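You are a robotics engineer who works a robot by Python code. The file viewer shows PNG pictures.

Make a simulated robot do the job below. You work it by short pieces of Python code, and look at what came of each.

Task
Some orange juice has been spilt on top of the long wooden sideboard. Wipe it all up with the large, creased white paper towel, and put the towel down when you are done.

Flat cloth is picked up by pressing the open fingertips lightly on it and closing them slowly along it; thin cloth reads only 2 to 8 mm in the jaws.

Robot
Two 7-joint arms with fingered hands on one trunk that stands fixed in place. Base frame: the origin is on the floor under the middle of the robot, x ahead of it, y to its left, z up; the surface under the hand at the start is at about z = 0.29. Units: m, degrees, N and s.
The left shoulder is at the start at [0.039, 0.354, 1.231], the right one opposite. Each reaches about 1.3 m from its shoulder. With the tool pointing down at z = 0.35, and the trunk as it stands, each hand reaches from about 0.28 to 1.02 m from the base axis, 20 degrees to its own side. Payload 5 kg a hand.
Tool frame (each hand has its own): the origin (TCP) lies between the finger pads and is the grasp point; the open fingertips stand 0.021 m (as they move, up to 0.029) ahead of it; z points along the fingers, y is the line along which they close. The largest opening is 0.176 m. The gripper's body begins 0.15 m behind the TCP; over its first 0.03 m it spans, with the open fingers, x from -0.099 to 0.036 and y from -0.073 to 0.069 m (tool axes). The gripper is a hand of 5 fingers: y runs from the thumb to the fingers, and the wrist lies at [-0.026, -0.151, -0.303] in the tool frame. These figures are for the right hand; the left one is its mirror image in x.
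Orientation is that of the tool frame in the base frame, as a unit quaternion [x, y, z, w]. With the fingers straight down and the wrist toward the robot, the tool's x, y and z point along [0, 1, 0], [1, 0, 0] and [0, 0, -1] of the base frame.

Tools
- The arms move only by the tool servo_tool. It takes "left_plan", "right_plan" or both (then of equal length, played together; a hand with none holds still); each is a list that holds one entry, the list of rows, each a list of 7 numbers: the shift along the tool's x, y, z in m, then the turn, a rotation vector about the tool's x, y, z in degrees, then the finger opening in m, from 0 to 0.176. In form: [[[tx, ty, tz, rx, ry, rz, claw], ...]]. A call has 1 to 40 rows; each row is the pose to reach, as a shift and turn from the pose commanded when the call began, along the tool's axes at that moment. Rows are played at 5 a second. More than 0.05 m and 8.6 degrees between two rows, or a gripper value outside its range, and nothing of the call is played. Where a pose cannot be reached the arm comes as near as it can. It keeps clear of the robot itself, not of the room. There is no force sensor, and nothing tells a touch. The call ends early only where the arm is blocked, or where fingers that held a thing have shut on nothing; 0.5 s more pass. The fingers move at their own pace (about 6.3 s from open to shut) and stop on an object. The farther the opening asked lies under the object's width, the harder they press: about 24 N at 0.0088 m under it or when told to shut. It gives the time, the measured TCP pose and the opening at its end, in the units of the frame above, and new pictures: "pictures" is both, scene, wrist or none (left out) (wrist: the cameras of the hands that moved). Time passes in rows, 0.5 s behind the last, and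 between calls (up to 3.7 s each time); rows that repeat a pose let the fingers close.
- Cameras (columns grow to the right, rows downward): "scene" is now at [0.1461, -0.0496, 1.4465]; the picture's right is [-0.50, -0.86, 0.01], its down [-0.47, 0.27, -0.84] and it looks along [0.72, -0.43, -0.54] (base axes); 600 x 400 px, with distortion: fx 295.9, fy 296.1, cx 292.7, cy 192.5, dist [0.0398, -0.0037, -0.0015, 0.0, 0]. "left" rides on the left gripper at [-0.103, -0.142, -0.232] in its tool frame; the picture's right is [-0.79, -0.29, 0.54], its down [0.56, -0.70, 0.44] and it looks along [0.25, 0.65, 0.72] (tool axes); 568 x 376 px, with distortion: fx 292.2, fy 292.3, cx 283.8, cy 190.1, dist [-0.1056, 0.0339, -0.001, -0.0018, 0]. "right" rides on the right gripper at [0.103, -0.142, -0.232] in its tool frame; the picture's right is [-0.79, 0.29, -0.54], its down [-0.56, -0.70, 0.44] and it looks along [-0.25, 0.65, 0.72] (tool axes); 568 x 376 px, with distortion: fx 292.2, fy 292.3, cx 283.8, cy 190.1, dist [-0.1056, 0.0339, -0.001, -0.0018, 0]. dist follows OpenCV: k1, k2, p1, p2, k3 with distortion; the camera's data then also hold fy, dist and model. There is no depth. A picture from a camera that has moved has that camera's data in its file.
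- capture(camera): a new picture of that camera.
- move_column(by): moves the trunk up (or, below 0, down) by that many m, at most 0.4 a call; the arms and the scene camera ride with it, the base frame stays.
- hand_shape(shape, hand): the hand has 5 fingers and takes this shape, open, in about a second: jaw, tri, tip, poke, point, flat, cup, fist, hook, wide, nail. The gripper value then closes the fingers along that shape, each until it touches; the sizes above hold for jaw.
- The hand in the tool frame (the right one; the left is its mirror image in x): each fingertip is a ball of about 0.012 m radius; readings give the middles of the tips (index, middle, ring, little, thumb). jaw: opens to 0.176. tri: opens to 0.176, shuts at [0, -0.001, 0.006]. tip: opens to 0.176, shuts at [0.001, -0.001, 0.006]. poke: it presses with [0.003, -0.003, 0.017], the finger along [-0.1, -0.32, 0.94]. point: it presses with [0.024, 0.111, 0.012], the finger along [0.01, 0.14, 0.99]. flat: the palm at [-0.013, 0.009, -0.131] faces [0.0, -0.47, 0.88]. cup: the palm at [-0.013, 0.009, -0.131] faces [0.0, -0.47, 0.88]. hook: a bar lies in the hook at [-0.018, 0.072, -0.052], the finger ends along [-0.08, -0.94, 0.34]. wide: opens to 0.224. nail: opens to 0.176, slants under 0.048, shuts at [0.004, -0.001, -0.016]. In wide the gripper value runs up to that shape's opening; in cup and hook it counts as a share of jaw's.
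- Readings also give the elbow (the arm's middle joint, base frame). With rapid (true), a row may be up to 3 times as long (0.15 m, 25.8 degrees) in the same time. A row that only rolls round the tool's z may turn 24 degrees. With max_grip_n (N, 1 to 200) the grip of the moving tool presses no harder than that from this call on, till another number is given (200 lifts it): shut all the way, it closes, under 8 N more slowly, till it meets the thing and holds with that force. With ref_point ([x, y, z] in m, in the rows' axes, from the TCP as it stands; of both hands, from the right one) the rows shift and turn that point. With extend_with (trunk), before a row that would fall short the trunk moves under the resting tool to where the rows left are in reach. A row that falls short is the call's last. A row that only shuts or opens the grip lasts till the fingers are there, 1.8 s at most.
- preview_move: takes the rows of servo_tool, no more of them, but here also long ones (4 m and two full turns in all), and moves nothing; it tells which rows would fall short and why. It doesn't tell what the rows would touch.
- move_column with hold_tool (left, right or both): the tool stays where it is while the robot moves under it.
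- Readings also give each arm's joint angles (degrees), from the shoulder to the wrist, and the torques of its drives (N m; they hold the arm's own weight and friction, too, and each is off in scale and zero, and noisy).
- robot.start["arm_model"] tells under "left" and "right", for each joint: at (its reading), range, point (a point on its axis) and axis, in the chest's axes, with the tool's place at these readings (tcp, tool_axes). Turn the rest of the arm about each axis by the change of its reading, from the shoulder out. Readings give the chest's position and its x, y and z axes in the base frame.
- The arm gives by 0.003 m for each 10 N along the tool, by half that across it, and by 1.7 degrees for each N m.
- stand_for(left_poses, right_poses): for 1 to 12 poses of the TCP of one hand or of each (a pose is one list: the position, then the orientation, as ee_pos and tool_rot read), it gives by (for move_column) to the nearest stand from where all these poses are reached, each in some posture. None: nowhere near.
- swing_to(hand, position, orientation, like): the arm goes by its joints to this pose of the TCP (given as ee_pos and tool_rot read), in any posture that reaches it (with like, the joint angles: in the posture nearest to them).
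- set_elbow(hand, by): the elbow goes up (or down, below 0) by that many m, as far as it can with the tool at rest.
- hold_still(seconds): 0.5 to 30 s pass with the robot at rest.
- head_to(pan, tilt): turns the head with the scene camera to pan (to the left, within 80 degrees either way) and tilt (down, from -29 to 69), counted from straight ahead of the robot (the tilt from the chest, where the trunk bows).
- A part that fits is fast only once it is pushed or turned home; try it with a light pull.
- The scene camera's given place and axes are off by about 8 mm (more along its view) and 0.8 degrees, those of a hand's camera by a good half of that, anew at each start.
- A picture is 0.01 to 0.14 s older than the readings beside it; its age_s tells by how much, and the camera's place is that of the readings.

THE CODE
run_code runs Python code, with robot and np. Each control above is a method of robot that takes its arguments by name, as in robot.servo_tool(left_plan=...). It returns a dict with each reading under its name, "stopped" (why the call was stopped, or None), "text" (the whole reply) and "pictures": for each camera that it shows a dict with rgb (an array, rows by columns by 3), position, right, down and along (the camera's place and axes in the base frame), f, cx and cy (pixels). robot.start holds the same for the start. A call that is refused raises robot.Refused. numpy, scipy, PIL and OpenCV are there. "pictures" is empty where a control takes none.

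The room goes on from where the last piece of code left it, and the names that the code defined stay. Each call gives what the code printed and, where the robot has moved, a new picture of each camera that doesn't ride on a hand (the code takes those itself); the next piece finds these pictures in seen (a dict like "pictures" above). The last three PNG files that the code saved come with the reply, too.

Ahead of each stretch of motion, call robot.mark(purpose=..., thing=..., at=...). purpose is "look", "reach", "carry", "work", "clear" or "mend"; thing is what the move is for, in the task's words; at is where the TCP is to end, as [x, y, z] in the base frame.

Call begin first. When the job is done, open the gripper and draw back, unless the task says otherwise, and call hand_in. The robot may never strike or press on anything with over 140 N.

Request:
begin()

```text
The code runs in /workdir/runs/start0.
clock: 0.0
left_ee_pos: [0.7264, -0.0245, 1.0118]
left_tool_rot: [0.707, 0.707, 0.0, 0.0]
left_finger_gap: 0.1756
left_shape: jaw
left_fingertips: [[-0.0115, 0.1006, 0.0057], [0.0186, 0.1001, 0.0068], [0.0478, 0.1009, -0.0002], [0.075, 0.0981, -0.0316], [-0.0001, -0.1008, 0.0045]]
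left_joint angles: [71.7, 6.1, -54.5, 106.8, 30.7, -116.8, 64.6]
left_joint torques: [64.5, -18.36, 23.1, 6.06, -4.57, 2.89, 0.18]
left_elbow: [0.5085, 0.3785, 1.0594]
right_ee_pos: [0.5395, -0.7306, 0.9493]
right_tool_rot: [0.707, 0.707, 0.0, 0.0]
right_finger_gap: 0.1755
right_shape: jaw
right_fingertips: [[0.0109, 0.0997, 0.006], [-0.0193, 0.1002, 0.0062], [-0.0483, 0.1009, -0.0001], [-0.0751, 0.0982, -0.0321], [0.0003, -0.1006, 0.004]]
right_joint angles: [0.2, 143.7, -41.9, 122.9, 57.3, 8.1, 70.1]
right_joint torques: [37.25, 43.64, 14.23, -20.72, 1.42, 1.72, 0.89]
right_elbow: [0.0948, -0.6699, 1.617]
trunk travel left (down, up): [-0.391, 0.41]
chest position: [0.0362, 0.0, 1.232]
chest axes: [[0.996, 0.0, -0.0895], [0.0, 1.0, 0.0], [0.0895, 0.0, 0.996]]
head pan, tilt: [-30.2, 32.1]
at 0 s; pictures: scene
```

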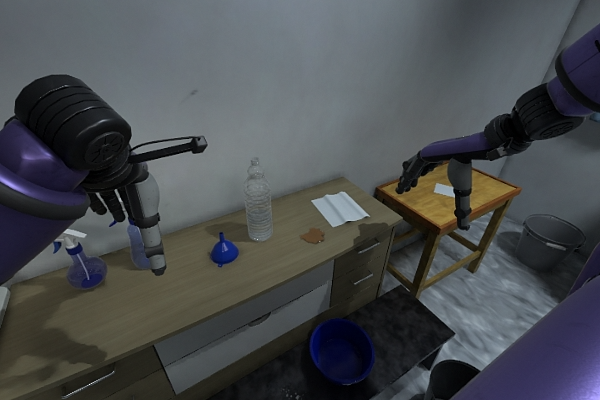

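```python
import numpy as np, cv2
from PIL import Image
print(robot.start.keys())
print(robot.start['arm_model'])
P={}
for c in ['scene','left','right']:
    r=robot.capture(camera=c)
    p=r['pictures'][c]; P[c]=p
    print(c,{k:v for k,v in p.items() if k!='rgb'})
    Image.fromarray(p['rgb']).resize((p['rgb'].shape[1]*2,p['rgb'].shape[0]*2),Image.LANCZOS).save(c+'.png')
print(r['text'])
```

```text
dict_keys(['stopped', 'text', 'clock', 'left_ee_pos', 'left_tool_rot', 'left_finger_gap', 'left_shape', 'left_fingertips', 'left_joint angles', 'left_joint torques', 'left_elbow', 'right_ee_pos', 'right_tool_rot', 'right_finger_gap', 'right_shape', 'right_fingertips', 'right_joint angles', 'right_joint torques', 'right_elbow', 'trunk travel left (down, up)', 'chest position', 'chest axes', 'head pan, tilt', 'pictures', 'arm_model'])
{'left': {'at': [71.7, 6.14, -54.53, 106.77, 30.74, -116.83, 64.64], 'range': [[-66.0, 170.0], [-23.0, 147.0], [-147.0, 147.0], [2.0, 144.0], [-164.0, 164.0], [-115.0, 115.0], [-172.0, 172.0]], 'point': [[0.0024, 0.2684, -0.0007], [0.0024, 0.3542, -0.0007], [0.1444, 0.3702, -0.0454], [0.4852, 0.3779, -0.1303], [0.5173, 0.2542, -0.0481], [0.5089, 0.0016, 0.1371], [0.5463, 0.0016, 0.0968]], 'axis': [[0.0, -1.0, 0.0], [0.3003, 0.0, 0.9538], [-0.9484, -0.107, 0.2986], [-0.1854, -0.577, -0.7954], [0.0271, 0.8062, -0.5911], [-0.6614, -0.4289, -0.6153], [-0.681, -0.0001, 0.7322]], 'slides': [False, False, False, False, False, False, False], 'tcp': [0.69, -0.0247, -0.1484], 'tool_axes': [[-0.0005, 1.0, -0.0003], [0.9947, 0.0005, 0.1032], [0.1032, -0.0002, -0.9947]]}, 'right': {'at': [0.25, 143.68, -41.91, 122.87, 57.3, 8.09, 70.13], 'range': [[-66.0, 170.0], [-23.0, 147.0], [-147.0, 147.0], [2.0, 144.0], [-164.0, 164.0], [-115.0, 115.0], [-172.0, 172.0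]], 'point': [[0.0024, -0.2683, -0.0006], [0.0024, -0.3541, -0.0006], [0.0001, -0.4428, 0.12], [0.0225, -0.6695, 0.3875], [0.1312, -0.7178, 0.293], [0.3316, -0.7587, 0.0555], [0.369, -0.7586, 0.0153]], 'axis': [[0.0, -1.0, 0.0], [-0.9998, 0.0, -0.0187], [-0.0151, -0.5923, 0.8056], [0.6596, 0.5996, 0.4532], [0.6393, -0.1305, -0.7578], [0.6889, -0.3406, 0.6398], [0.681, 0.0019, -0.7323]], 'slides': [False, False, False, False, False, False, False], 'tcp': [0.5127, -0.7318, -0.2299], 'tool_axes': [[-0.0008, 1.0, 0.0019], [0.9947, 0.0006, 0.1032], [0.1032, 0.0019, -0.9947]]}}
scene {'position': array([ 0.1461, -0.0496,  1.4465]), 'right': array([-0.5029, -0.8643,  0.0072]), 'down': array([-0.4715,  0.2674, -0.8403]), 'along': array([ 0.7244, -0.426 , -0.542 ]), 'f': 295.9, 'cx': 292.7, 'cy': 192.5, 'fy': 296.1, 'dist': array([ 0.0398, -0.0037, -0.0015,  0.    ,  0.    ]), 'model': 'radial', 'age_s': 0.037}
left {'position': array([ 0.5824, -0.1286,  1.2444]), 'right': array([-0.2866, -0.7911, -0.5405]), 'down': array([-0.7034,  0.5568, -0.4419]), 'along': array([ 0.6504,  0.2535, -0.7161]), 'f': 292.2, 'cx': 283.8, 'cy': 190.1, 'fy': 292.3, 'dist': array([-0.1056,  0.0339, -0.001 , -0.0018,  0.    ]), 'model': 'radial', 'age_s': 0.043}
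right {'position': array([ 0.3979, -0.6303,  1.1808]), 'right': array([ 0.2872, -0.7929,  0.5375]), 'down': array([-0.7032, -0.5554, -0.4437]), 'along': array([ 0.6504, -0.2505, -0.7171]), 'f': 292.2, 'cx': 283.8, 'cy': 190.1, 'fy': 292.3, 'dist': array([-0.1056,  0.0339, -0.001 , -0.0018,  0.    ]), 'model': 'radial', 'age_s': 0.019}
taken
at 0 s; pictures: scene.png, left.png, right.png
```

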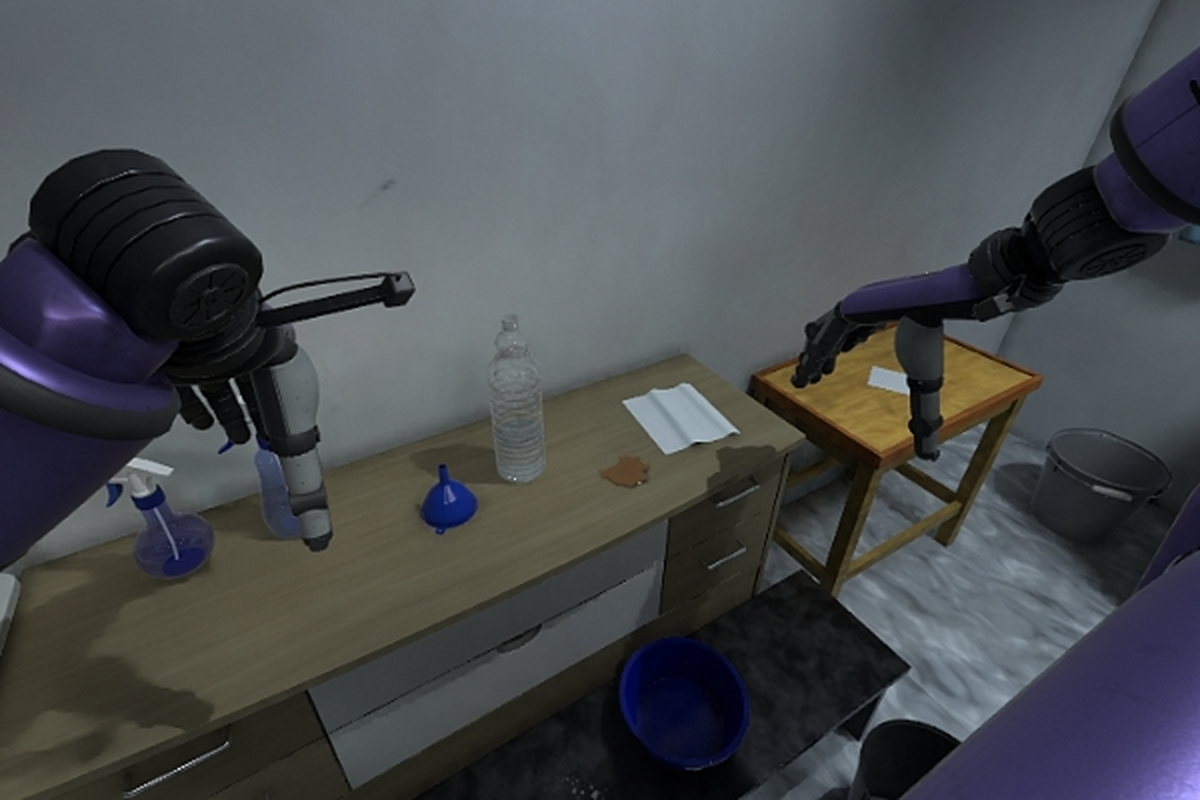

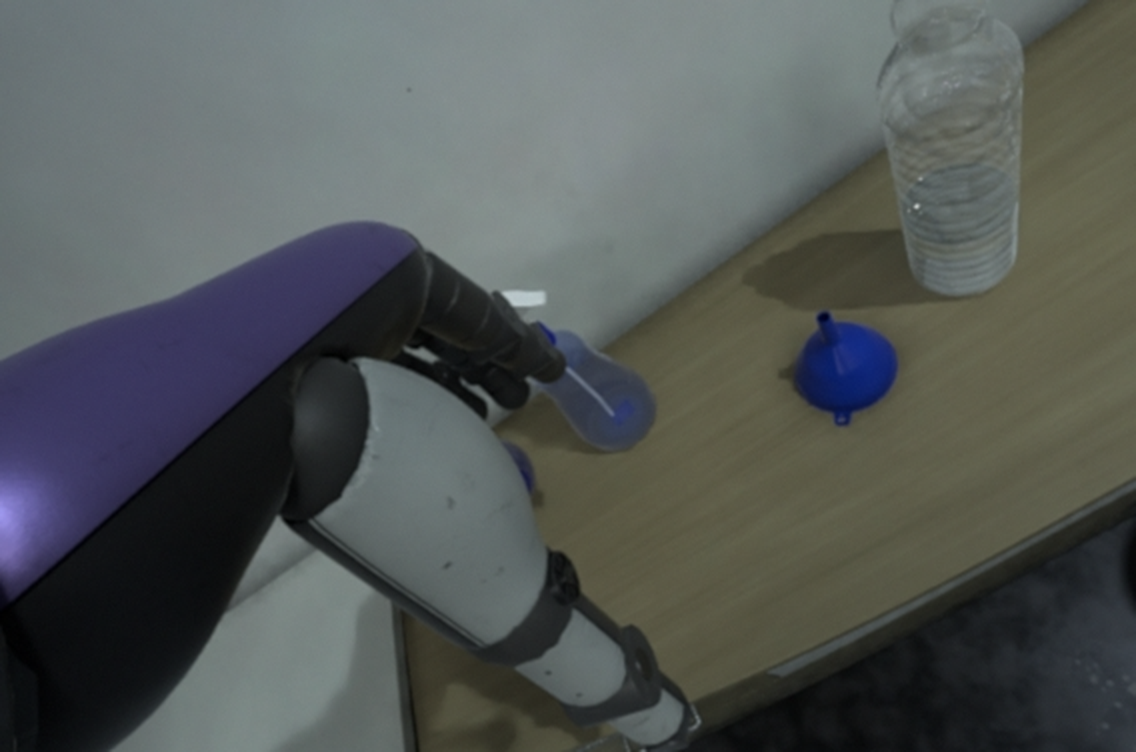

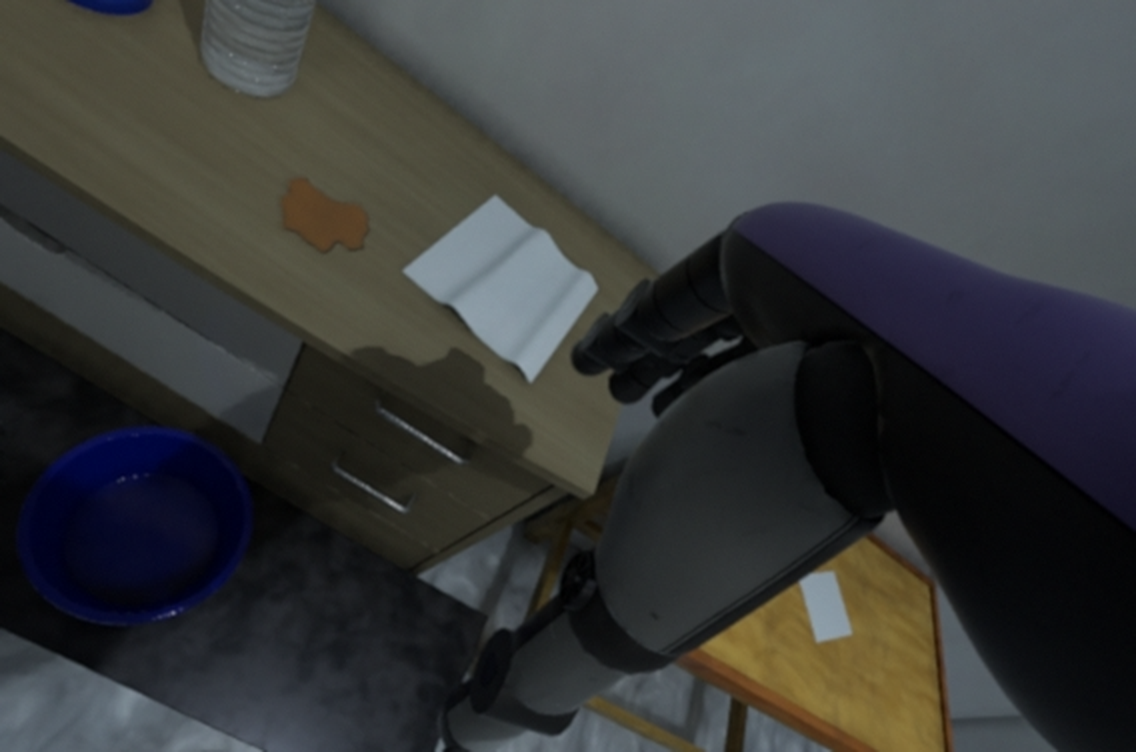

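```python
def crop(p,x0,y0,x1,y1,s,name,grid=True,gain=1.0):
    im=p['rgb'][y0:y1,x0:x1]
    im=np.clip(im.astype(float)*gain,0,255).astype(np.uint8)
    im=cv2.resize(im,None,fx=s,fy=s,interpolation=cv2.INTER_CUBIC)
    if grid:
        for x in range((x0//10+1)*10,x1,10):
            X=int((x-x0+.5)*s); cv2.line(im,(X,0),(X,8),(255,255,0),1); 
            if x%20==0: cv2.putText(im,str(x),(X-12,20),0,0.4,(255,255,0),1)
        for y in range((y0//10+1)*10,y1,10):
            Y=int((y-y0+.5)*s); cv2.line(im,(0,Y),(8,Y),(255,255,0),1); 
            if y%20==0: cv2.putText(im,str(y),(10,Y+4),0,0.4,(255,255,0),1)
    Image.fromarray(im).save(name)
crop(P['scene'],280,165,420,265,8,'a.png',gain=1.4)
crop(P['right'],120,70,330,260,5,'b.png',gain=1.6)
```

```text
at 0 s; pictures: a.png, b.png
```

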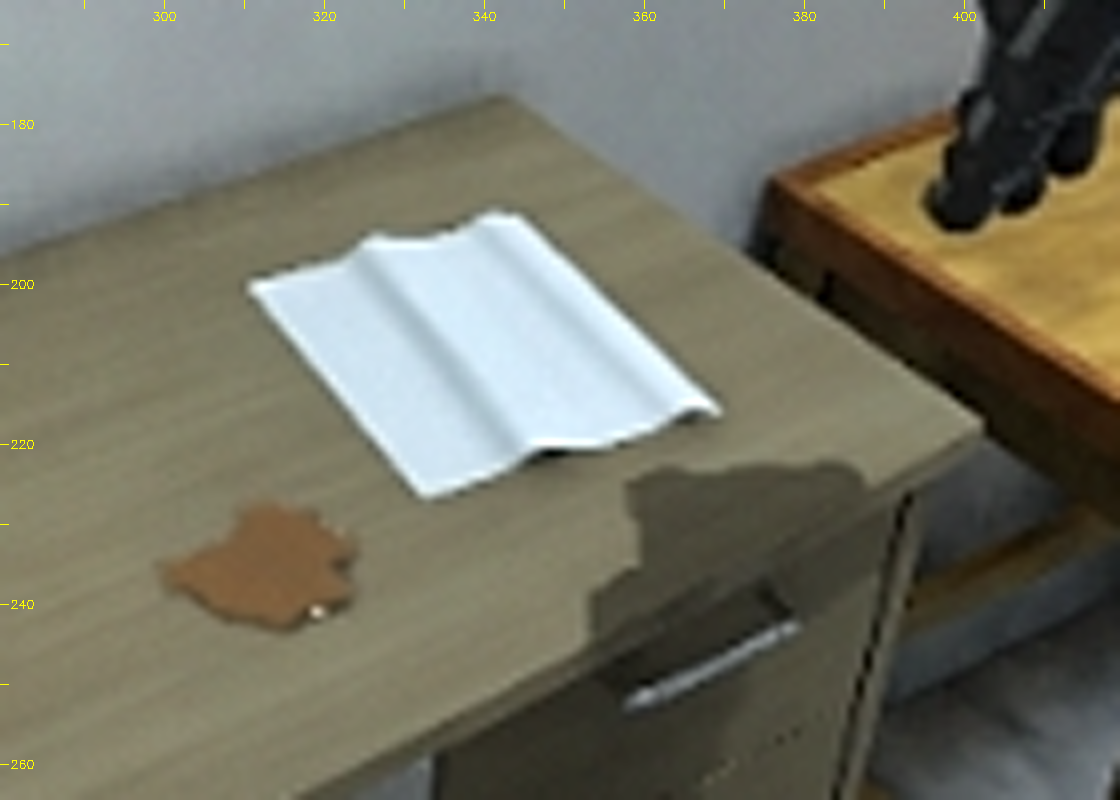

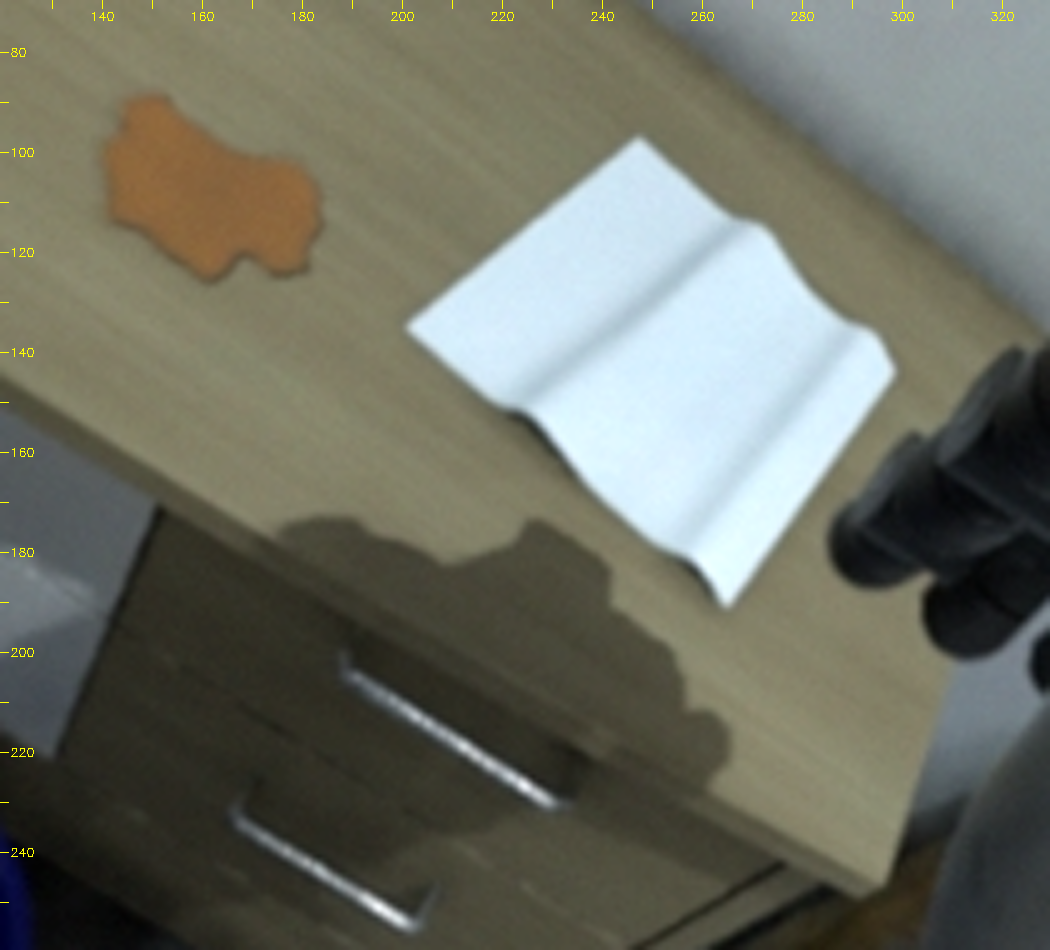

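```python
def K(p): return np.array([[p['f'],0,p['cx']],[0,p['fy'],p['cy']],[0,0,1.]])
def Rm(p): return np.array([p['right'],p['down'],p['along']])
def ray(p,uv):
    n=cv2.undistortPoints(np.array([[uv]],float),K(p),np.array(p['dist'],float))[0,0]
    d=Rm(p).T@np.array([n[0],n[1],1.]); return np.array(p['position']),d/np.linalg.norm(d)
def tri(obs):
    A=np.zeros((3,3));b=np.zeros(3);L=[]
    for p,uv in obs:
        o,d=ray(p,uv);M=np.eye(3)-np.outer(d,d);A+=M;b+=M@o;L.append((o,M))
    X=np.linalg.solve(A,b)
    return X,[float(np.linalg.norm(M@(X-o))) for o,M in L]
def onz(p,uv,z):
    o,d=ray(p,uv);return o+d*(z-o[2])/d[2]
def proj(p,X):
    X=np.atleast_2d(np.array(X,float)); Y=(X-np.array(p['position']))@Rm(p).T
    return cv2.projectPoints(Y,np.zeros(3),np.zeros(3),K(p),np.array(p['dist'],float))[0][:,0]
sa=lambda x,y:(280+x/8-.5,165+y/8-.5)
rb=lambda x,y:(120+x/5-.5,70+y/5-.5)
pairs={'tFL':(sa(246,286),rb(640,135)),'tNL':(sa(424,499),rb(405,327)),'tNR':(sa(723,413),rb(727,609)),'tFR':(sa(517,214),rb(898,371)),
'corner':(sa(983,424),rb(886,882)),'ridge1N':(sa(545,447),rb(522,412)),'ridge1F':(sa(375,236),rb(757,222)),'ridge2N':(sa(695,405),rb(692,560)),'ridge2F':(sa(490,211),rb(872,328)),
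'notch':(sa(335,568),rb(243,255)),'h1':(sa(627,706),rb(345,675)),'h2':(sa(797,625),rb(560,805)),'dr':(sa(437,757),rb(160,508))}
np.set_printoptions(precision=4,suppress=True)
for k,(a,b) in pairs.items():
    print(k,*tri([(P['scene'],a),(P['right'],b)]))
print('funnel tip',tri([(P['scene'],(221,232.5)),(P['left'],(412,158.5))]))
print('funnel tab',tri([(P['scene'],(220,265.5)),(P['left'],(421,209.5))]))
crop(P['scene'],190,150,310,280,7,'a.png',gain=1.4)
crop(P['left'],370,0,568,230,4,'b.png',gain=1.6)
```

```text
tFL [ 0.9578 -0.612   0.7652] [0.008381166809632159, 0.00838116680963213]
tNL [ 0.7722 -0.586   0.7719] [0.007286901332840623, 0.0072869013328404715]
tNR [ 0.7473 -0.7392  0.7764] [0.0092460306132661, 0.009246030613266175]
tFR [ 0.9384 -0.7708  0.7656] [0.011426513274532469, 0.011426513274532578]
corner [ 0.6782 -0.8314  0.783 ] [0.008685336278533603, 0.008685336278533481]
ridge1N [ 0.754  -0.6372  0.7924] [0.008328259867499951, 0.008328259867499946]
ridge1F [ 0.9374 -0.6762  0.784 ] [0.010330743055730757, 0.010330743055731026]
ridge2N [ 0.7436 -0.7156  0.7923] [0.009154239546823937, 0.009154239546823878]
ridge2F [ 0.9329 -0.7465  0.7793] [0.010372863459423159, 0.01037286345942344]
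notch [ 0.757  -0.5274  0.7698] [0.006381171383591688, 0.0063811713835914535]
h1 [ 0.6807 -0.6379  0.6995] [0.008163937674801017, 0.008163937674801221]
h2 [ 0.674  -0.7286  0.7126] [0.007232484876886211, 0.007232484876886203]
dr [ 0.7007 -0.5494  0.6946] [0.008310277530411511, 0.00831027753041159]
funnel tip (array([ 0.8219, -0.1999,  0.8795]), [0.005905600767038834, 0.005905600767038767])
funnel tab (array([ 0.7935, -0.1753,  0.7839]), [0.005802498224895922, 0.005802498224896035])
at 0 s; pictures: a.png, b.png
```

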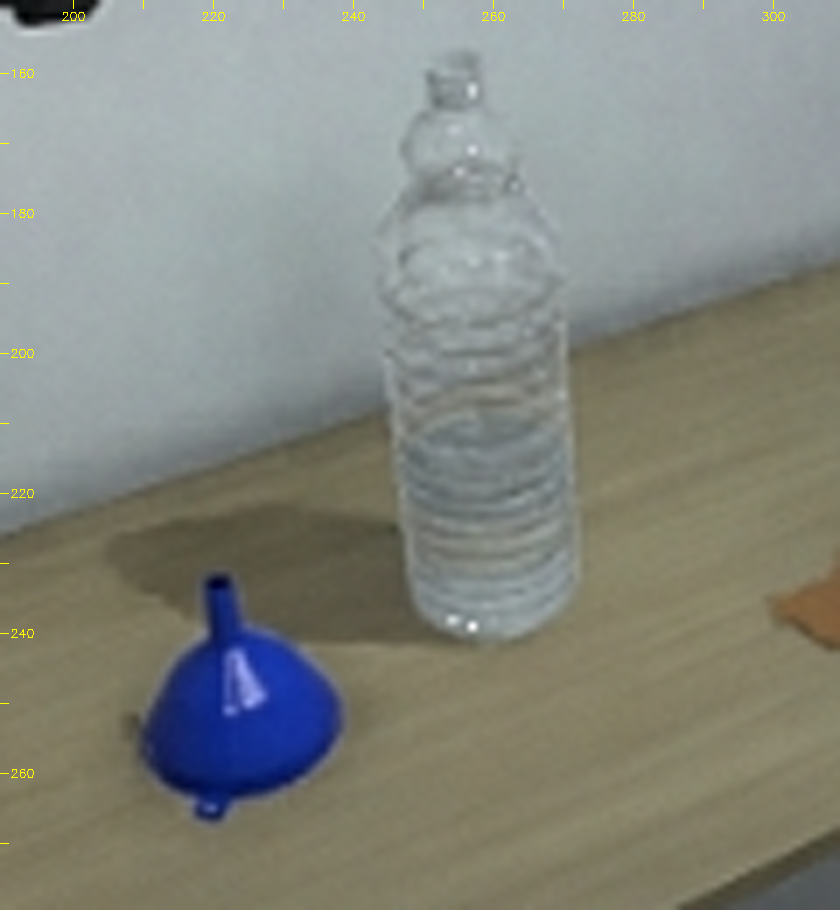

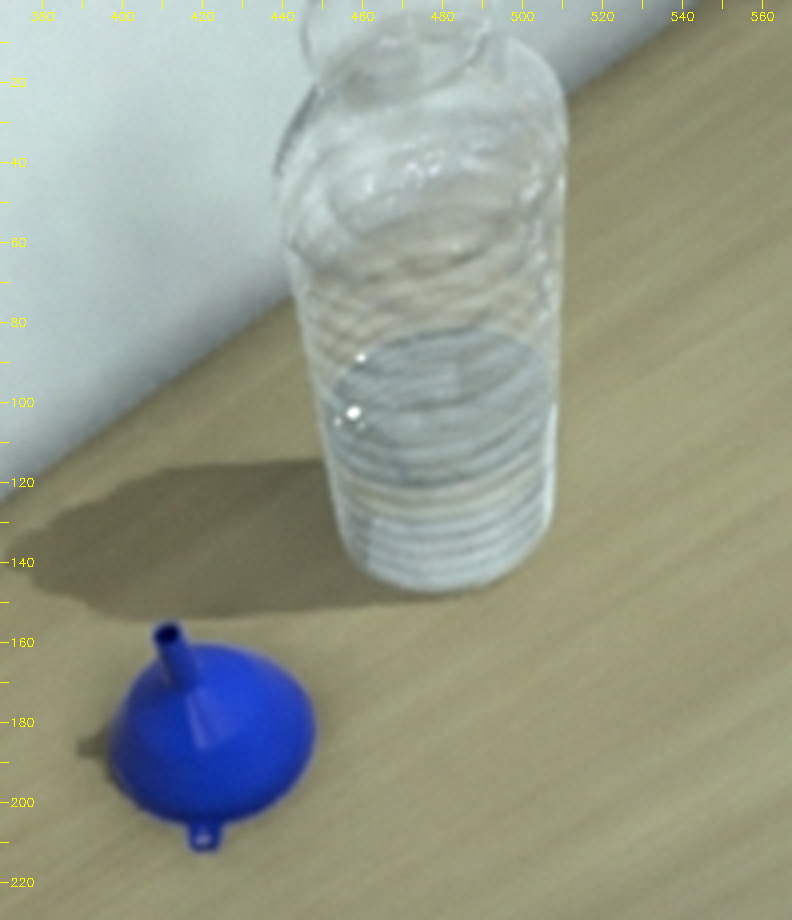

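```python
from scipy.spatial.transform import Rotation as Ro, Slerp
def topview(p,z,x0=0.62,x1=1.12,y0=-0.9,y1=-0.25,res=0.001,gain=1.5):
    xs=np.arange(x1,x0,-res); ys=np.arange(y1,y0,-res)
    X,Y=np.meshgrid(xs,ys,indexing='ij')
    uv=proj(p,np.c_[X.ravel(),Y.ravel(),np.full(X.size,z)]).astype(np.float32)
    im=cv2.remap(p['rgb'],uv[:,0].reshape(X.shape),uv[:,1].reshape(X.shape),cv2.INTER_CUBIC)
    im=np.clip(im*gain,0,255).astype(np.uint8)
    for x in np.arange(np.ceil(x0*20)/20,x1,0.05):
        r=int((x1-x)/res); cv2.putText(im,'%.2f'%x,(0,r+4),0,0.35,(255,255,0),1)
        for y in np.arange(np.ceil(y0*20)/20,y1,0.05):
            c=int((y1-y)/res); cv2.circle(im,(c,r),1,(255,255,0),-1)
    for y in np.arange(np.ceil(y0*20)/20,y1,0.05):
        c=int((y1-y)/res); cv2.putText(im,'%.2f'%y,(c-18,10),0,0.35,(255,255,0),1)
    return im
Image.fromarray(np.hstack([topview(P['scene'],0.775),topview(P['right'],0.775)])).save('a.png')
def ori(yaw,pitch=0,roll=0):
    R0=Ro.from_matrix(np.array([[0,1,0],[1,0,0],[0,0,-1.]]).T)
    return Ro.from_euler('z',yaw,degrees=True)*R0*Ro.from_euler('x',pitch,degrees=True)*Ro.from_euler('y',roll,degrees=True)
cmd={'p':np.array(robot.start['right_ee_pos']),'R':ori(0),'g':0.176}
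def rows_of(poses):
    out=[]
    for p,R,g in poses:
        out.append([*map(float,cmd['R'].inv().apply(np.array(p)-cmd['p'])),*map(float,(cmd['R'].inv()*R).as_rotvec(degrees=True)),float(g)])
    return out
for yaw in [0,40,60,80]:
    print(yaw,robot.preview_move(right_plan=[rows_of([([0.84,-0.66,0.88],ori(yaw),0.1),([0.84,-0.66,0.79],ori(yaw),0.1)])])['text'])
    print(robot.stand_for(right_poses=[[0.84,-0.66,0.79,*ori(yaw).as_quat()]])['text'])
```

```text
0 every row is in reach
right fingertips at the last pose, as now bent (base frame): [[0.94, -0.649, 0.785], [0.94, -0.679, 0.784], [0.941, -0.708, 0.791], [0.938, -0.735, 0.823], [0.739, -0.66, 0.787]]
by: 0.0
40 every row is in reach
right fingertips at the last pose, as now bent (base frame): [[0.909, -0.587, 0.785], [0.928, -0.61, 0.784], [0.948, -0.632, 0.791], [0.963, -0.654, 0.823], [0.762, -0.725, 0.787]]
by: -0.3
60 every row is in reach
right fingertips at the last pose, as now bent (base frame): [[0.88, -0.568, 0.785], [0.906, -0.583, 0.784], [0.932, -0.597, 0.791], [0.954, -0.613, 0.823], [0.789, -0.748, 0.787]]
by: -0.3
80 right hand would fall short: row 2 (row 2: joint 1, 2 at its end (1 is at the shoulder); short by 0.078 m and 0.0 degrees; another posture of the arm reaches the last pose; with extend_with the robot looks for a place from which the rows are in reach)
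right fingertips at the last pose, as now bent (base frame): [[0.846, -0.56, 0.785], [0.876, -0.565, 0.784], [0.904, -0.569, 0.791], [0.93, -0.577, 0.823], [0.822, -0.76, 0.787]]
by: -0.3
at 0 s; pictures: scene, a.png
```

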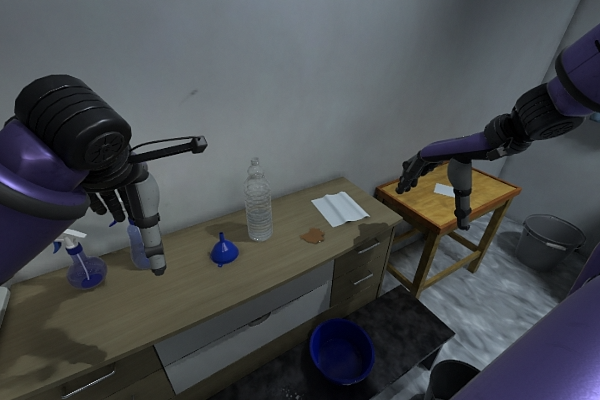

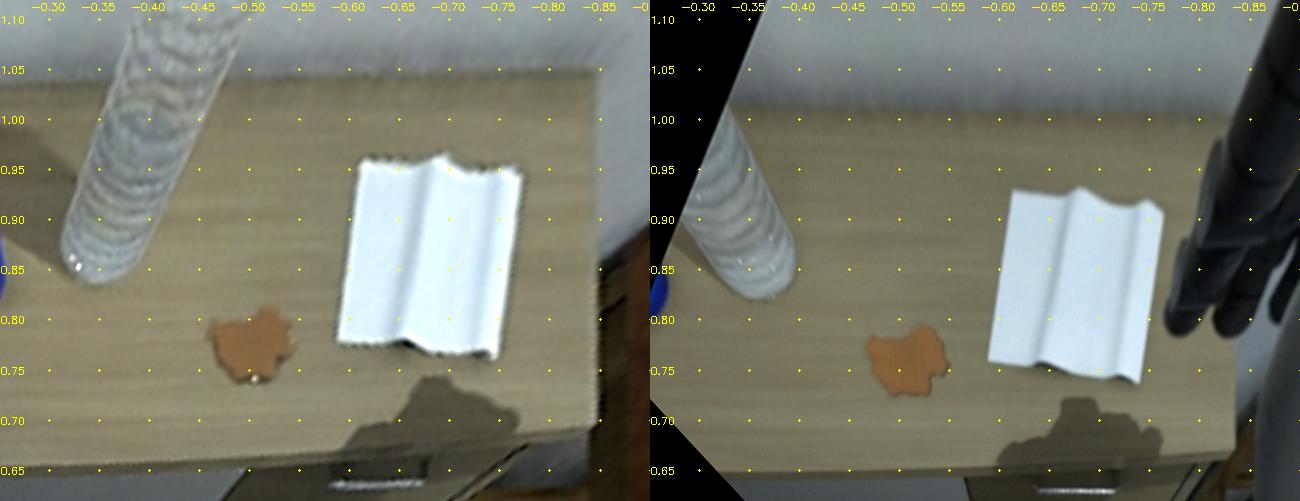

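```python
from scipy.optimize import least_squares
AM=robot.start['arm_model']['right']
ch_p=np.array(robot.start['chest position']); ch_R=np.array(robot.start['chest axes']).T
def fk(q):
    R=np.eye(3);t=np.zeros(3);pts=[]
    for i in range(7):
        a=np.array(AM['axis'][i]);a/=np.linalg.norm(a);p=np.array(AM['point'][i])
        pts.append(ch_p+ch_R@(R@p+t))
        Ri=Ro.from_rotvec(a*np.radians(q[i]-AM['at'][i])).as_matrix()
        t=R@(p-Ri@p)+t;R=R@Ri
    return ch_p+ch_R@(R@np.array(AM['tcp'])+t), ch_R@R@np.array(AM['tool_axes']).T,pts
print(fk(AM['at']))
lo,hi=np.array(AM['range']).T
def ik(p,R,q0,w=1e-5):
    def f(q):
        a,b,_=fk(q); return np.r_[a-p,0.3*(Ro.from_matrix(b)*R.inv()).as_rotvec(),w*(q-q0)]
    s=least_squares(f,np.clip(q0,lo+.1,hi-.1),bounds=(lo,hi)); return s.x,np.linalg.norm(s.fun[:6])
for x in [0.80,0.82]:
  for yaw in [55,65,75,81,-70,-99]:
    p=np.array([x,-0.657,0.79])
    q,e=ik(p,ori(yaw),np.array(AM['at']))
    print(x,yaw,q.round(0),round(e,4),fk(q)[2][3])
    print('   ',robot.preview_move(right_plan=[rows_of([(p+[0,0,0.08],ori(yaw),0.1),(p,ori(yaw),0.1)])])['text'].split('\n')[0])
```

```text
(array([ 0.5263, -0.7318,  0.9571]), array([[-0.0006,  1.    ,  0.0138],
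       [ 1.    ,  0.0006,  0.0019],
       [ 0.002 ,  0.0138, -1.    ]]), [array([ 0.0385, -0.2683,  1.2312]), array([ 0.0385, -0.3541,  1.2312]), array([ 0.047 , -0.4428,  1.3515]), array([ 0.0933, -0.6695,  1.6159]), array([ 0.1931, -0.7178,  1.5121]), array([ 0.3714, -0.7587,  1.2576]), array([ 0.4051, -0.7586,  1.2142])])
0.8 55 [-58. 147.  -9.  68.  40.  51.  64.] 0.0 [ 0.4235 -0.6306  1.3918]
    every row is in reach
0.8 65 [-61. 147.  -7.  62.  36.  59.  61.] 0.0 [ 0.4332 -0.6296  1.3687]
    every row is in reach
0.8 75 [-65. 147.  -4.  55.  30.  67.  58.] 0.0 [ 0.4423 -0.628   1.3427]
    every row is in reach
0.8 81 [-66. 146.  -0.  53.  25.  70.  56.] 0.0056 [ 0.4401 -0.6339  1.3359]
    every row is in reach
0.8 -70 [-54. 147.  16.  92.  81. -54. 126.] 0.0 [ 0.417  -0.6176  1.4257]
    every row is in reach
0.8 -99 [-62. 147.  28.  79.  94. -74. 136.] 0.0 [ 0.4444 -0.6116  1.3708]
    every row is in reach
0.82 55 [-60. 147.  -7.  64.  38.  53.  67.] 0.0 [ 0.4303 -0.6295  1.3767]
    every row is in reach
0.82 65 [-64. 147.  -4.  57.  34.  61.  63.] 0.0 [ 0.4398 -0.6282  1.3511]
    every row is in reach
0.82 75 [-66. 146.  -0.  53.  27.  66.  60.] 0.0076 [ 0.441  -0.6325  1.3362]
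    right hand would fall short: row 2 (row 2: joint 1, 2 at its end (1 is at the shoulder); short by 0.011 m and 0.0 degrees; another posture of the arm reaches the last pose; with extend_with the robot looks for a place from which the rows are in reach)
0.82 81 [-66. 147.  -0.  52.  25.  69.  56.] 0.0161 [ 0.4436 -0.6283  1.3371]
    right hand would fall short: row 2 (row 2: joint 1, 2 at its end (1 is at the shoulder); short by 0.038 m and 0.0 degrees; another posture of the arm reaches the last pose; with extend_with the robot looks for a place from which the rows are in reach)
0.82 -70 [-56. 147.  18.  89.  82. -55. 123.] 0.0 [ 0.4239 -0.6165  1.4134]
    every row is in reach
0.82 -99 [-65. 147.  31.  75.  93. -76. 134.] 0.0 [ 0.4509 -0.61    1.3535]
    every row is in reach
at 0 s; pictures: scene
```

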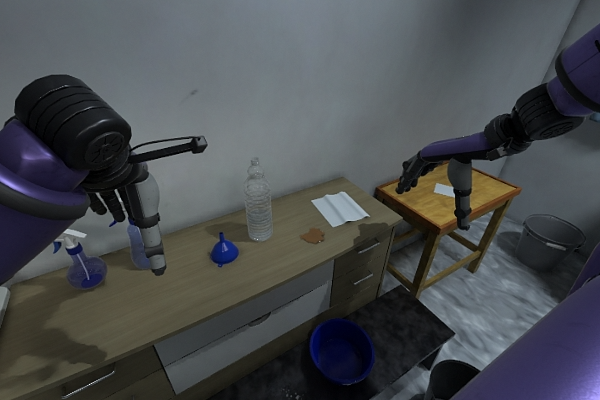

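```python
q0=np.array(AM['at'])
rng=np.random.default_rng(0)
pg=np.array([0.81,-0.657,0.89])
sols=[]
for i in range(60):
    q,e=ik(pg,ori(80),rng.uniform(lo,hi))
    if e<1e-3: sols.append(q)
sols.sort(key=lambda q:-np.min(np.minimum(q-lo,hi-q)))
for q in sols[:25]:
    path=np.array([fk(q0+(q-q0)*s)[0] for s in np.linspace(0,1,21)])
    a=path[0];d=(path[-1]-a);d/=np.linalg.norm(d)
    dev=np.linalg.norm((path-a)-np.outer((path-a)@d,d),axis=1).max()
    print(q.round(0),'elbow',fk(q)[2][3].round(2),'dev',round(dev,3),'minz',path[:,2].min().round(3),'maxx',path[:,0].max().round(3))
```

```text
[ 94.  55. -96.  52. 131. -83. -88.] elbow [ 0.35 -0.74  1.23] dev 0.336 minz 0.714 maxx 0.81
[ 94.  55. -95.  52. -49.  83.  92.] elbow [ 0.35 -0.74  1.23] dev 0.101 minz 0.839 maxx 0.81
[ 78.  53. -61.  52. -70.  92.  97.] elbow [ 0.35 -0.73  1.16] dev 0.099 minz 0.875 maxx 0.81
[ 75.  52. -53.  52. 104. -94. -82.] elbow [ 0.36 -0.73  1.14] dev 0.324 minz 0.805 maxx 0.81
[ 106.   10.  120.   52.  -93. -100. -135.] elbow [ 0.52 -0.47  1.31] dev 0.914 minz 0.809 maxx 0.81
[104.   9. 117.  52.  89. 101.  45.] elbow [ 0.52 -0.46  1.3 ] dev 0.92 minz 0.814 maxx 0.81
[103.   8. 115.  52.  92. 102.  45.] elbow [ 0.52 -0.46  1.29] dev 0.916 minz 0.819 maxx 0.81
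[112.  14. 135.  52.  71.  92.  46.] elbow [ 0.5  -0.5   1.35] dev 0.956 minz 0.771 maxx 0.81
[112.  14. 135.  52.  70.  92.  46.] elbow [ 0.5  -0.5   1.35] dev 0.956 minz 0.771 maxx 0.81
[  65.   44.  -25.   52.   83. -105.  -81.] elbow [ 0.38 -0.69  1.08] dev 0.331 minz 0.854 maxx 0.81
[  64.   41.  -16.   52.   75. -109.  -82.] elbow [ 0.39 -0.67  1.07] dev 0.339 minz 0.865 maxx 0.81
[-63. 135.  28.  52.  -8.  74.  75.] elbow [ 0.39 -0.7   1.34] dev 0.085 minz 0.89 maxx 0.819
[-60. 144.   3.  52.  17.  75.  64.] elbow [ 0.42 -0.64  1.38] dev 0.074 minz 0.89 maxx 0.812
[ 94.   6.  95.  52. 114. 113.  47.] elbow [ 0.53 -0.44  1.22] dev 0.882 minz 0.854 maxx 0.81
[  63.   36.   -5.   52. -116.  114.   96.] elbow [ 0.4  -0.65  1.05] dev 0.168 minz 0.89 maxx 0.81
[-66. 132.  37.  52. -16.  74.  79.] elbow [ 0.38 -0.71  1.32] dev 0.106 minz 0.89 maxx 0.822
[ -60.  144.    4.   52. -164.  -74. -115.] elbow [ 0.42 -0.65  1.38] dev 0.441 minz 0.89 maxx 0.989
[  62.   35.   -1.   52. -119.  115.   95.] elbow [ 0.41 -0.64  1.05] dev 0.175 minz 0.89 maxx 0.81
[ -60.  144.    5.   52. -164.  -74. -115.] elbow [ 0.42 -0.65  1.38] dev 0.441 minz 0.89 maxx 0.989
[  62.   35.   -1.   52.   61. -115.  -85.] elbow [ 0.41 -0.64  1.05] dev 0.363 minz 0.879 maxx 0.81
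[  62.   35.   -1.   52. -119.  115.   95.] elbow [ 0.41 -0.64  1.05] dev 0.175 minz 0.89 maxx 0.81
[  62.   35.   -1.   52. -119.  115.   95.] elbow [ 0.41 -0.64  1.05] dev 0.175 minz 0.89 maxx 0.81
[ 91.   6.  90.  52. 119. 115.  48.] elbow [ 0.53 -0.44  1.21] dev 0.872 minz 0.858 maxx 0.81
[ 91.   6.  90.  52. 119. 115.  48.] elbow [ 0.53 -0.44  1.21] dev 0.872 minz 0.858 maxx 0.81
[  91.    6.   90.   52.  -61. -115. -132.] elbow [ 0.53 -0.44  1.21] dev 0.802 minz 0.866 maxx 0.81
at 0 s; pictures: none, as the robot has not moved
```

```python
pg=np.array([0.825,-0.657,0.89])
for seed in ([78,53,-61,52,-70,92,97],[86,54,-78,52,-60,88,95]):
    qg,e=ik(pg,ori(78),np.array(seed,float)); print(qg.round(0),e)
    hp=np.array([[0.011,0.1,0.018],[-0.075,0.1,-0.02],[0,-0.102,0.016],[0.103,-0.142,-0.232],[-0.1,0.127,-0.08]])
    for s in np.linspace(0,1,11):
        a,b,pts=fk(q0+(qg-q0)*s); W=a+hp@b.T
        print(round(s,1),a.round(3),'z',b[:,2].round(2),'minz',W[:,2].min().round(3),'maxx',W[:,0].max().round(3),'miny',W[:,1].min().round(2),'elb',pts[3].round(2))
    q=qg
    for p,y in [([0.83,-0.657,0.785],78),([0.8,-0.6,0.86],40),([0.76,-0.5,0.79],0),([0.72,-0.46,0.79],0),([0.80,-0.56,0.79],0)]:
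        q,e=ik(np.array(p),ori(y),q); print(p,y,q.round(0),round(e,4),fk(q)[2][3].round(2))
```

```text
[ 79.  52. -61.  49. -71.  91.  98.] 1.7882143164092994e-07
0.0 [ 0.526 -0.732  0.957] z [ 0.01  0.   -1.  ] minz 0.94 maxx 0.652 miny -0.83 elb [ 0.09 -0.67  1.62]
0.1 [ 0.579 -0.749  0.994] z [ 0.2   0.08 -0.98] minz 0.957 maxx 0.7 miny -0.84 elb [ 0.04 -0.73  1.56]
0.2 [ 0.61  -0.763  1.017] z [ 0.33  0.16 -0.93] minz 0.965 maxx 0.727 miny -0.84 elb [ 0.01 -0.78  1.5 ]
0.3 [ 0.63  -0.771  1.022] z [ 0.41  0.23 -0.88] minz 0.96 maxx 0.743 miny -0.83 elb [-0.   -0.81  1.42]
0.4 [ 0.647 -0.771  1.007] z [ 0.43  0.29 -0.85] minz 0.94 maxx 0.758 miny -0.82 elb [ 0.01 -0.84  1.35]
0.5 [ 0.666 -0.762  0.978] z [ 0.42  0.33 -0.85] minz 0.91 maxx 0.777 miny -0.85 elb [ 0.04 -0.85  1.28]
0.6 [ 0.691 -0.746  0.941] z [ 0.37  0.34 -0.87] minz 0.877 maxx 0.805 miny -0.86 elb [ 0.08 -0.85  1.21]
0.7 [ 0.723 -0.725  0.906] z [ 0.29  0.32 -0.9 ] minz 0.849 maxx 0.839 miny -0.86 elb [ 0.15 -0.84  1.17]
0.8 [ 0.757 -0.701  0.881] z [ 0.2   0.26 -0.94] minz 0.834 maxx 0.878 miny -0.85 elb [ 0.22 -0.81  1.14]
0.9 [ 0.793 -0.677  0.874] z [ 0.1   0.15 -0.98] minz 0.84 maxx 0.915 miny -0.82 elb [ 0.29 -0.77  1.14]
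1.0 [ 0.825 -0.657  0.89 ] z [ 0. -0. -1.] minz 0.872 maxx 0.949 miny -0.77 elb [ 0.37 -0.73  1.16]
[0.83, -0.657, 0.785] 78 [ 73.  49. -62.  43. -71.  86.  91.] 0.0 [ 0.37 -0.71  1.12]
[0.8, -0.6, 0.86] 40 [ 68.  67. -61.  85. -83.  60. 151.] 0.0 [ 0.25 -0.8   1.15]
[0.76, -0.5, 0.79] 0 [ 119.   59. -147.   92.  -52.   18.  172.] 0.1154 [ 0.3  -0.77  1.32]
[0.72, -0.46, 0.79] 0 [ 120.   62. -147.   97.  -53.   16.  172.] 0.1351 [ 0.28 -0.78  1.31]
[0.8, -0.56, 0.79] 0 [ 119.   58. -147.   85.  -52.   20.  172.] 0.0898 [ 0.31 -0.77  1.32]
[ 86.  53. -78.  49. -60.  86.  96.] 1.2931393005753696e-07
0.0 [ 0.526 -0.732  0.957] z [ 0.01  0.   -1.  ] minz 0.94 maxx 0.652 miny -0.83 elb [ 0.09 -0.67  1.62]
0.1 [ 0.57  -0.763  0.991] z [ 0.2   0.08 -0.98] minz 0.954 maxx 0.689 miny -0.86 elb [ 0.04 -0.73  1.56]
0.2 [ 0.595 -0.786  1.007] z [ 0.33  0.15 -0.93] minz 0.956 maxx 0.709 miny -0.87 elb [ 0.   -0.78  1.5 ]
0.3 [ 0.613 -0.797  1.003] z [ 0.4   0.23 -0.89] minz 0.942 maxx 0.724 miny -0.87 elb [-0.01 -0.81  1.42]
0.4 [ 0.63  -0.795  0.981] z [ 0.43  0.29 -0.86] minz 0.914 maxx 0.742 miny -0.86 elb [-0.   -0.84  1.35]
0.5 [ 0.653 -0.779  0.947] z [ 0.41  0.34 -0.85] minz 0.879 maxx 0.767 miny -0.85 elb [ 0.03 -0.85  1.28]
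0.6 [ 0.681 -0.753  0.91 ] z [ 0.35  0.37 -0.86] minz 0.844 maxx 0.8 miny -0.86 elb [ 0.08 -0.85  1.22]
0.7 [ 0.714 -0.721  0.878] z [ 0.27  0.36 -0.89] minz 0.818 maxx 0.838 miny -0.85 elb [ 0.14 -0.84  1.18]
0.8 [ 0.751 -0.692  0.859] z [ 0.17  0.3  -0.94] minz 0.809 maxx 0.877 miny -0.84 elb [ 0.22 -0.82  1.16]
0.9 [ 0.789 -0.669  0.861] z [ 0.08  0.18 -0.98] minz 0.825 maxx 0.915 miny -0.81 elb [ 0.29 -0.78  1.16]
1.0 [ 0.825 -0.657  0.89 ] z [ 0. -0. -1.] minz 0.872 maxx 0.949 miny -0.77 elb [ 0.36 -0.73  1.19]
[0.83, -0.657, 0.785] 78 [ 79.  50. -78.  43. -59.  82.  89.] 0.0 [ 0.38 -0.71  1.15]
[0.8, -0.6, 0.86] 40 [ 81.  69. -79.  85. -77.  54. 150.] 0.0 [ 0.25 -0.81  1.19]
[0.76, -0.5, 0.79] 0 [ 119.   59. -147.   92.  -52.   18.  172.] 0.1154 [ 0.3  -0.77  1.32]
[0.72, -0.46, 0.79] 0 [ 120.   62. -147.   97.  -53.   16.  172.] 0.1351 [ 0.28 -0.78  1.31]
[0.8, -0.56, 0.79] 0 [ 119.   58. -147.   85.  -52.   20.  172.] 0.0898 [ 0.31 -0.77  1.32]
at 0 s; pictures: none, as the robot has not moved
```

```python
print(ori(70,0,-4).as_matrix())
for x,yaw,roll in [(0.815,70,0),(0.815,70,-3),(0.825,70,-3),(0.825,72,-5),(0.83,68,-4)]:
    R=ori(yaw,0,roll);p=np.array([x,-0.657,0.775])
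    q,e=ik(p,R,q0);print(x,yaw,roll,q.round(0),round(e,4))
    print(robot.preview_move(right_plan=[rows_of([(p+[0,0,0.1],R,0.06),(p,R,0.06),(p+[0,0,0.06],R,0.0),([0.76,-0.52,0.83],ori(0,0,roll),0),([0.76,-0.5,0.78],ori(0,0,roll),0),([0.72,-0.46,0.78],ori(0,0,roll),0),([0.80,-0.46,0.78],ori(0,0,roll),0),([0.80,-0.57,0.78],ori(0,0,roll),0),([0.82,-0.68,0.79],ori(40,0,roll),0)])])['text'])
for p in [[0.76,-0.5,0.78],[0.72,-0.46,0.78],[0.8,-0.46,0.78],[0.8,-0.57,0.78]]:
    for y in [-15,0,20]:
        q,e=ik(np.array(p),ori(y),np.array([-61,147,-7,62,36,59,61.]));print(p,y,q.round(0),round(e,4),fk(q)[2][3].round(2))
```

```text
[[-0.9374  0.342   0.0655]
 [ 0.3412  0.9397 -0.0239]
 [-0.0698  0.     -0.9976]]
0.815 70 0 [-66. 145.  -0.  55.  28.  62.  62.] 0.0031
every row is in reach
right fingertips at the last pose, as now bent (base frame): [[0.889, -0.607, 0.785], [0.908, -0.63, 0.784], [0.928, -0.652, 0.791], [0.943, -0.675, 0.823], [0.742, -0.745, 0.787]]
0.815 70 -3 [-64. 147.  -5.  58.  35.  60.  56.] 0.0
every row is in reach
right fingertips at the last pose, as now bent (base frame): [[0.889, -0.608, 0.784], [0.909, -0.631, 0.785], [0.928, -0.652, 0.793], [0.942, -0.673, 0.827], [0.742, -0.745, 0.787]]
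0.825 70 -3 [-66. 147.  -3.  56.  34.  61.  58.] 0.0
every row is in reach
right fingertips at the last pose, as now bent (base frame): [[0.889, -0.608, 0.784], [0.909, -0.631, 0.785], [0.928, -0.652, 0.793], [0.942, -0.673, 0.827], [0.742, -0.745, 0.787]]
0.825 72 -5 [-65. 147.  -4.  58.  34.  60.  54.] 0.0
every row is in reach
right fingertips at the last pose, as now bent (base frame): [[0.89, -0.608, 0.784], [0.909, -0.631, 0.786], [0.928, -0.652, 0.795], [0.941, -0.672, 0.829], [0.743, -0.745, 0.787]]
0.83 68 -4 [-65. 147.  -4.  58.  35.  59.  58.] 0.0
every row is in reach
right fingertips at the last pose, as now bent (base frame): [[0.889, -0.608, 0.784], [0.909, -0.631, 0.785], [0.928, -0.652, 0.794], [0.941, -0.673, 0.828], [0.743, -0.745, 0.787]]
[0.76, -0.5, 0.78] -15 [-48. 144.  12. 111.  42. -32. 118.] 0.0 [ 0.38 -0.64  1.46]
[0.76, -0.5, 0.78] 0 [-48. 138.  14. 110.  39. -23. 101.] 0.0 [ 0.35 -0.68  1.43]
[0.76, -0.5, 0.78] 20 [-47. 137.  10. 104.  45.  -6.  78.] 0.0 [ 0.35 -0.69  1.43]
[0.72, -0.46, 0.78] -15 [-47. 144.  14. 118.  39. -38. 123.] 0.0 [ 0.38 -0.64  1.46]
[0.72, -0.46, 0.78] 0 [-47. 137.  15. 117.  35. -30. 106.] 0.0 [ 0.35 -0.69  1.44]
[0.72, -0.46, 0.78] 20 [-46. 134.  14. 112.  38. -13.  83.] 0.0 [ 0.33 -0.71  1.43]
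[0.8, -0.46, 0.78] -15 [-52. 147.  18. 107.  49. -33. 113.] 0.0 [ 0.41 -0.62  1.44]
[0.8, -0.46, 0.78] 0 [-51. 144.  16. 105.  42. -22. 104.] 0.0 [ 0.4  -0.64  1.44]
[0.8, -0.46, 0.78] 20 [-51. 143.  13. 100.  47.  -5.  80.] 0.0 [ 0.39 -0.65  1.43]
[0.8, -0.57, 0.78] -15 [-48. 143.   9. 103.  46. -24. 110.] 0.0 [ 0.38 -0.65  1.45]
[0.8, -0.57, 0.78] 0 [-48. 138.   9. 100.  46. -14.  93.] 0.0 [ 0.36 -0.68  1.43]
[0.8, -0.57, 0.78] 20 [-48. 143.   1.  94.  56.   8.  71.] 0.0 [ 0.38 -0.65  1.44]
at 0 s; pictures: scene
```

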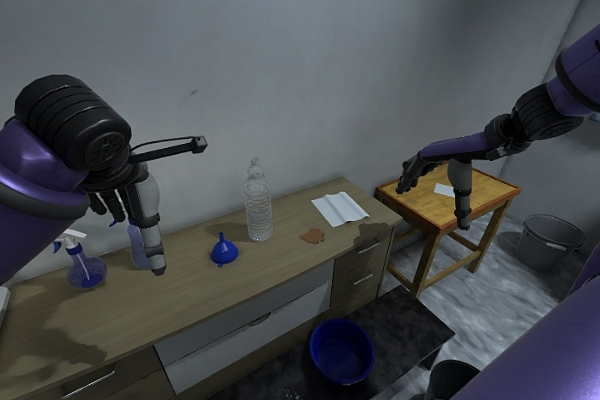

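```python
LOG=[]
def play(poses,pictures='wrist',**kw):
    r=robot.servo_tool(right_plan=[rows_of(poses)],pictures=pictures,**kw)
    cmd['p']=np.array(poses[-1][0],float);cmd['R']=poses[-1][1];cmd['g']=poses[-1][2]
    LOG.append(r)
    print('stopped',r['stopped'],'| cmd',cmd['p'],'meas',r['right_ee_pos'],'rot err',(cmd['R'].inv()*Ro.from_quat(r['right_tool_rot'])).as_rotvec(degrees=True).round(2),'gap',r['right_finger_gap'])
    print(' q',r['right_joint angles'],'tau',r['right_joint torques']);print(' tips',r['right_fingertips'])
    return r
def seg(p1,R1,g1,n,start=None,ease=True,gfast=False):
    p0,R0,g0=start or (cmd['p'],cmd['R'],cmd['g']);p0=np.array(p0,float);p1=np.array(p1,float)
    sl=Slerp([0,1],Ro.concatenate([R0,R1]));out=[]
    for i in range(1,n+1):
        t=i/n;s=(1-np.cos(np.pi*t))/2 if ease else t
        out.append((p0+(p1-p0)*s,sl(s),g1 if gfast else g0+(g1-g0)*t))
    return out
def show(p,name,s=2,gain=1.4):
    Image.fromarray(np.clip(p['rgb']*gain,0,255).astype(np.uint8)).resize((p['rgb'].shape[1]*s,p['rgb'].shape[0]*s),Image.LANCZOS).save(name)
Rg=ori(72,0,-4)
robot.mark(purpose='reach',thing='large, creased white paper towel',at=[0.818,-0.657,0.85])
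r=play(seg([0.818,-0.657,0.85],Rg,0.06,19))
print(r['text'])
P1=r['pictures']['right'];show(P1,'a.png')
```

```text
stopped None | cmd [ 0.818 -0.657  0.85 ] meas [0.8179, -0.6569, 0.8512] rot err [-0.27  0.1   0.09] gap 0.0625
 q [-54.2, 137.4, 8.0, 64.6, 11.0, 58.0, 67.3] tau [72.02, 23.64, 18.68, -23.93, 5.51, 1.74, 1.09]
 tips [[0.0111, 0.042, 0.0067], [-0.0193, 0.0429, 0.0061], [-0.048, 0.0441, 0.0], [-0.0753, 0.0509, -0.0219], [0.0, -0.0436, 0.0045]]
clock: 5.1
left_ee_pos: [0.7248, -0.0244, 1.0117]
left_tool_rot: [0.707, 0.707, -0.001, -0.001]
left_finger_gap: 0.1756
left_shape: jaw
left_fingertips: [[-0.0115, 0.1006, 0.0057], [0.0186, 0.1001, 0.0068], [0.0478, 0.1009, -0.0002], [0.075, 0.0981, -0.0316], [-0.0001, -0.1008, 0.0045]]
left_joint angles: [71.7, 6.2, -54.5, 106.8, 30.8, -116.8, 64.6]
left_joint torques: [63.32, -18.69, 22.85, 4.17, -4.6, 3.2, 0.47]
left_elbow: [0.5085, 0.3785, 1.0594]
right_ee_pos: [0.8179, -0.6569, 0.8512]
right_tool_rot: [0.157, 0.987, -0.003, 0.034]
right_finger_gap: 0.0625
right_shape: jaw
right_fingertips: [[0.0111, 0.042, 0.0067], [-0.0193, 0.0429, 0.0061], [-0.048, 0.0441, 0.0], [-0.0753, 0.0509, -0.0219], [0.0, -0.0436, 0.0045]]
right_joint angles: [-54.2, 137.4, 8.0, 64.6, 11.0, 58.0, 67.3]
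right_joint torques: [72.02, 23.64, 18.68, -23.93, 5.51, 1.74, 1.09]
right_elbow: [0.3761, -0.6848, 1.3947]
right joints allow a turn about the tool's z of: [200.0, -20.0]
trunk travel left (down, up): [-0.391, 0.41]
chest position: [0.0361, -0.0001, 1.2324]
chest axes: [[0.996, 0.0, -0.0893], [0.0, 1.0, 0.0001], [0.0893, -0.0001, 0.996]]
head pan, tilt: [-30.2, 32.1]
at 5 s; pictures: scene, a.png
```

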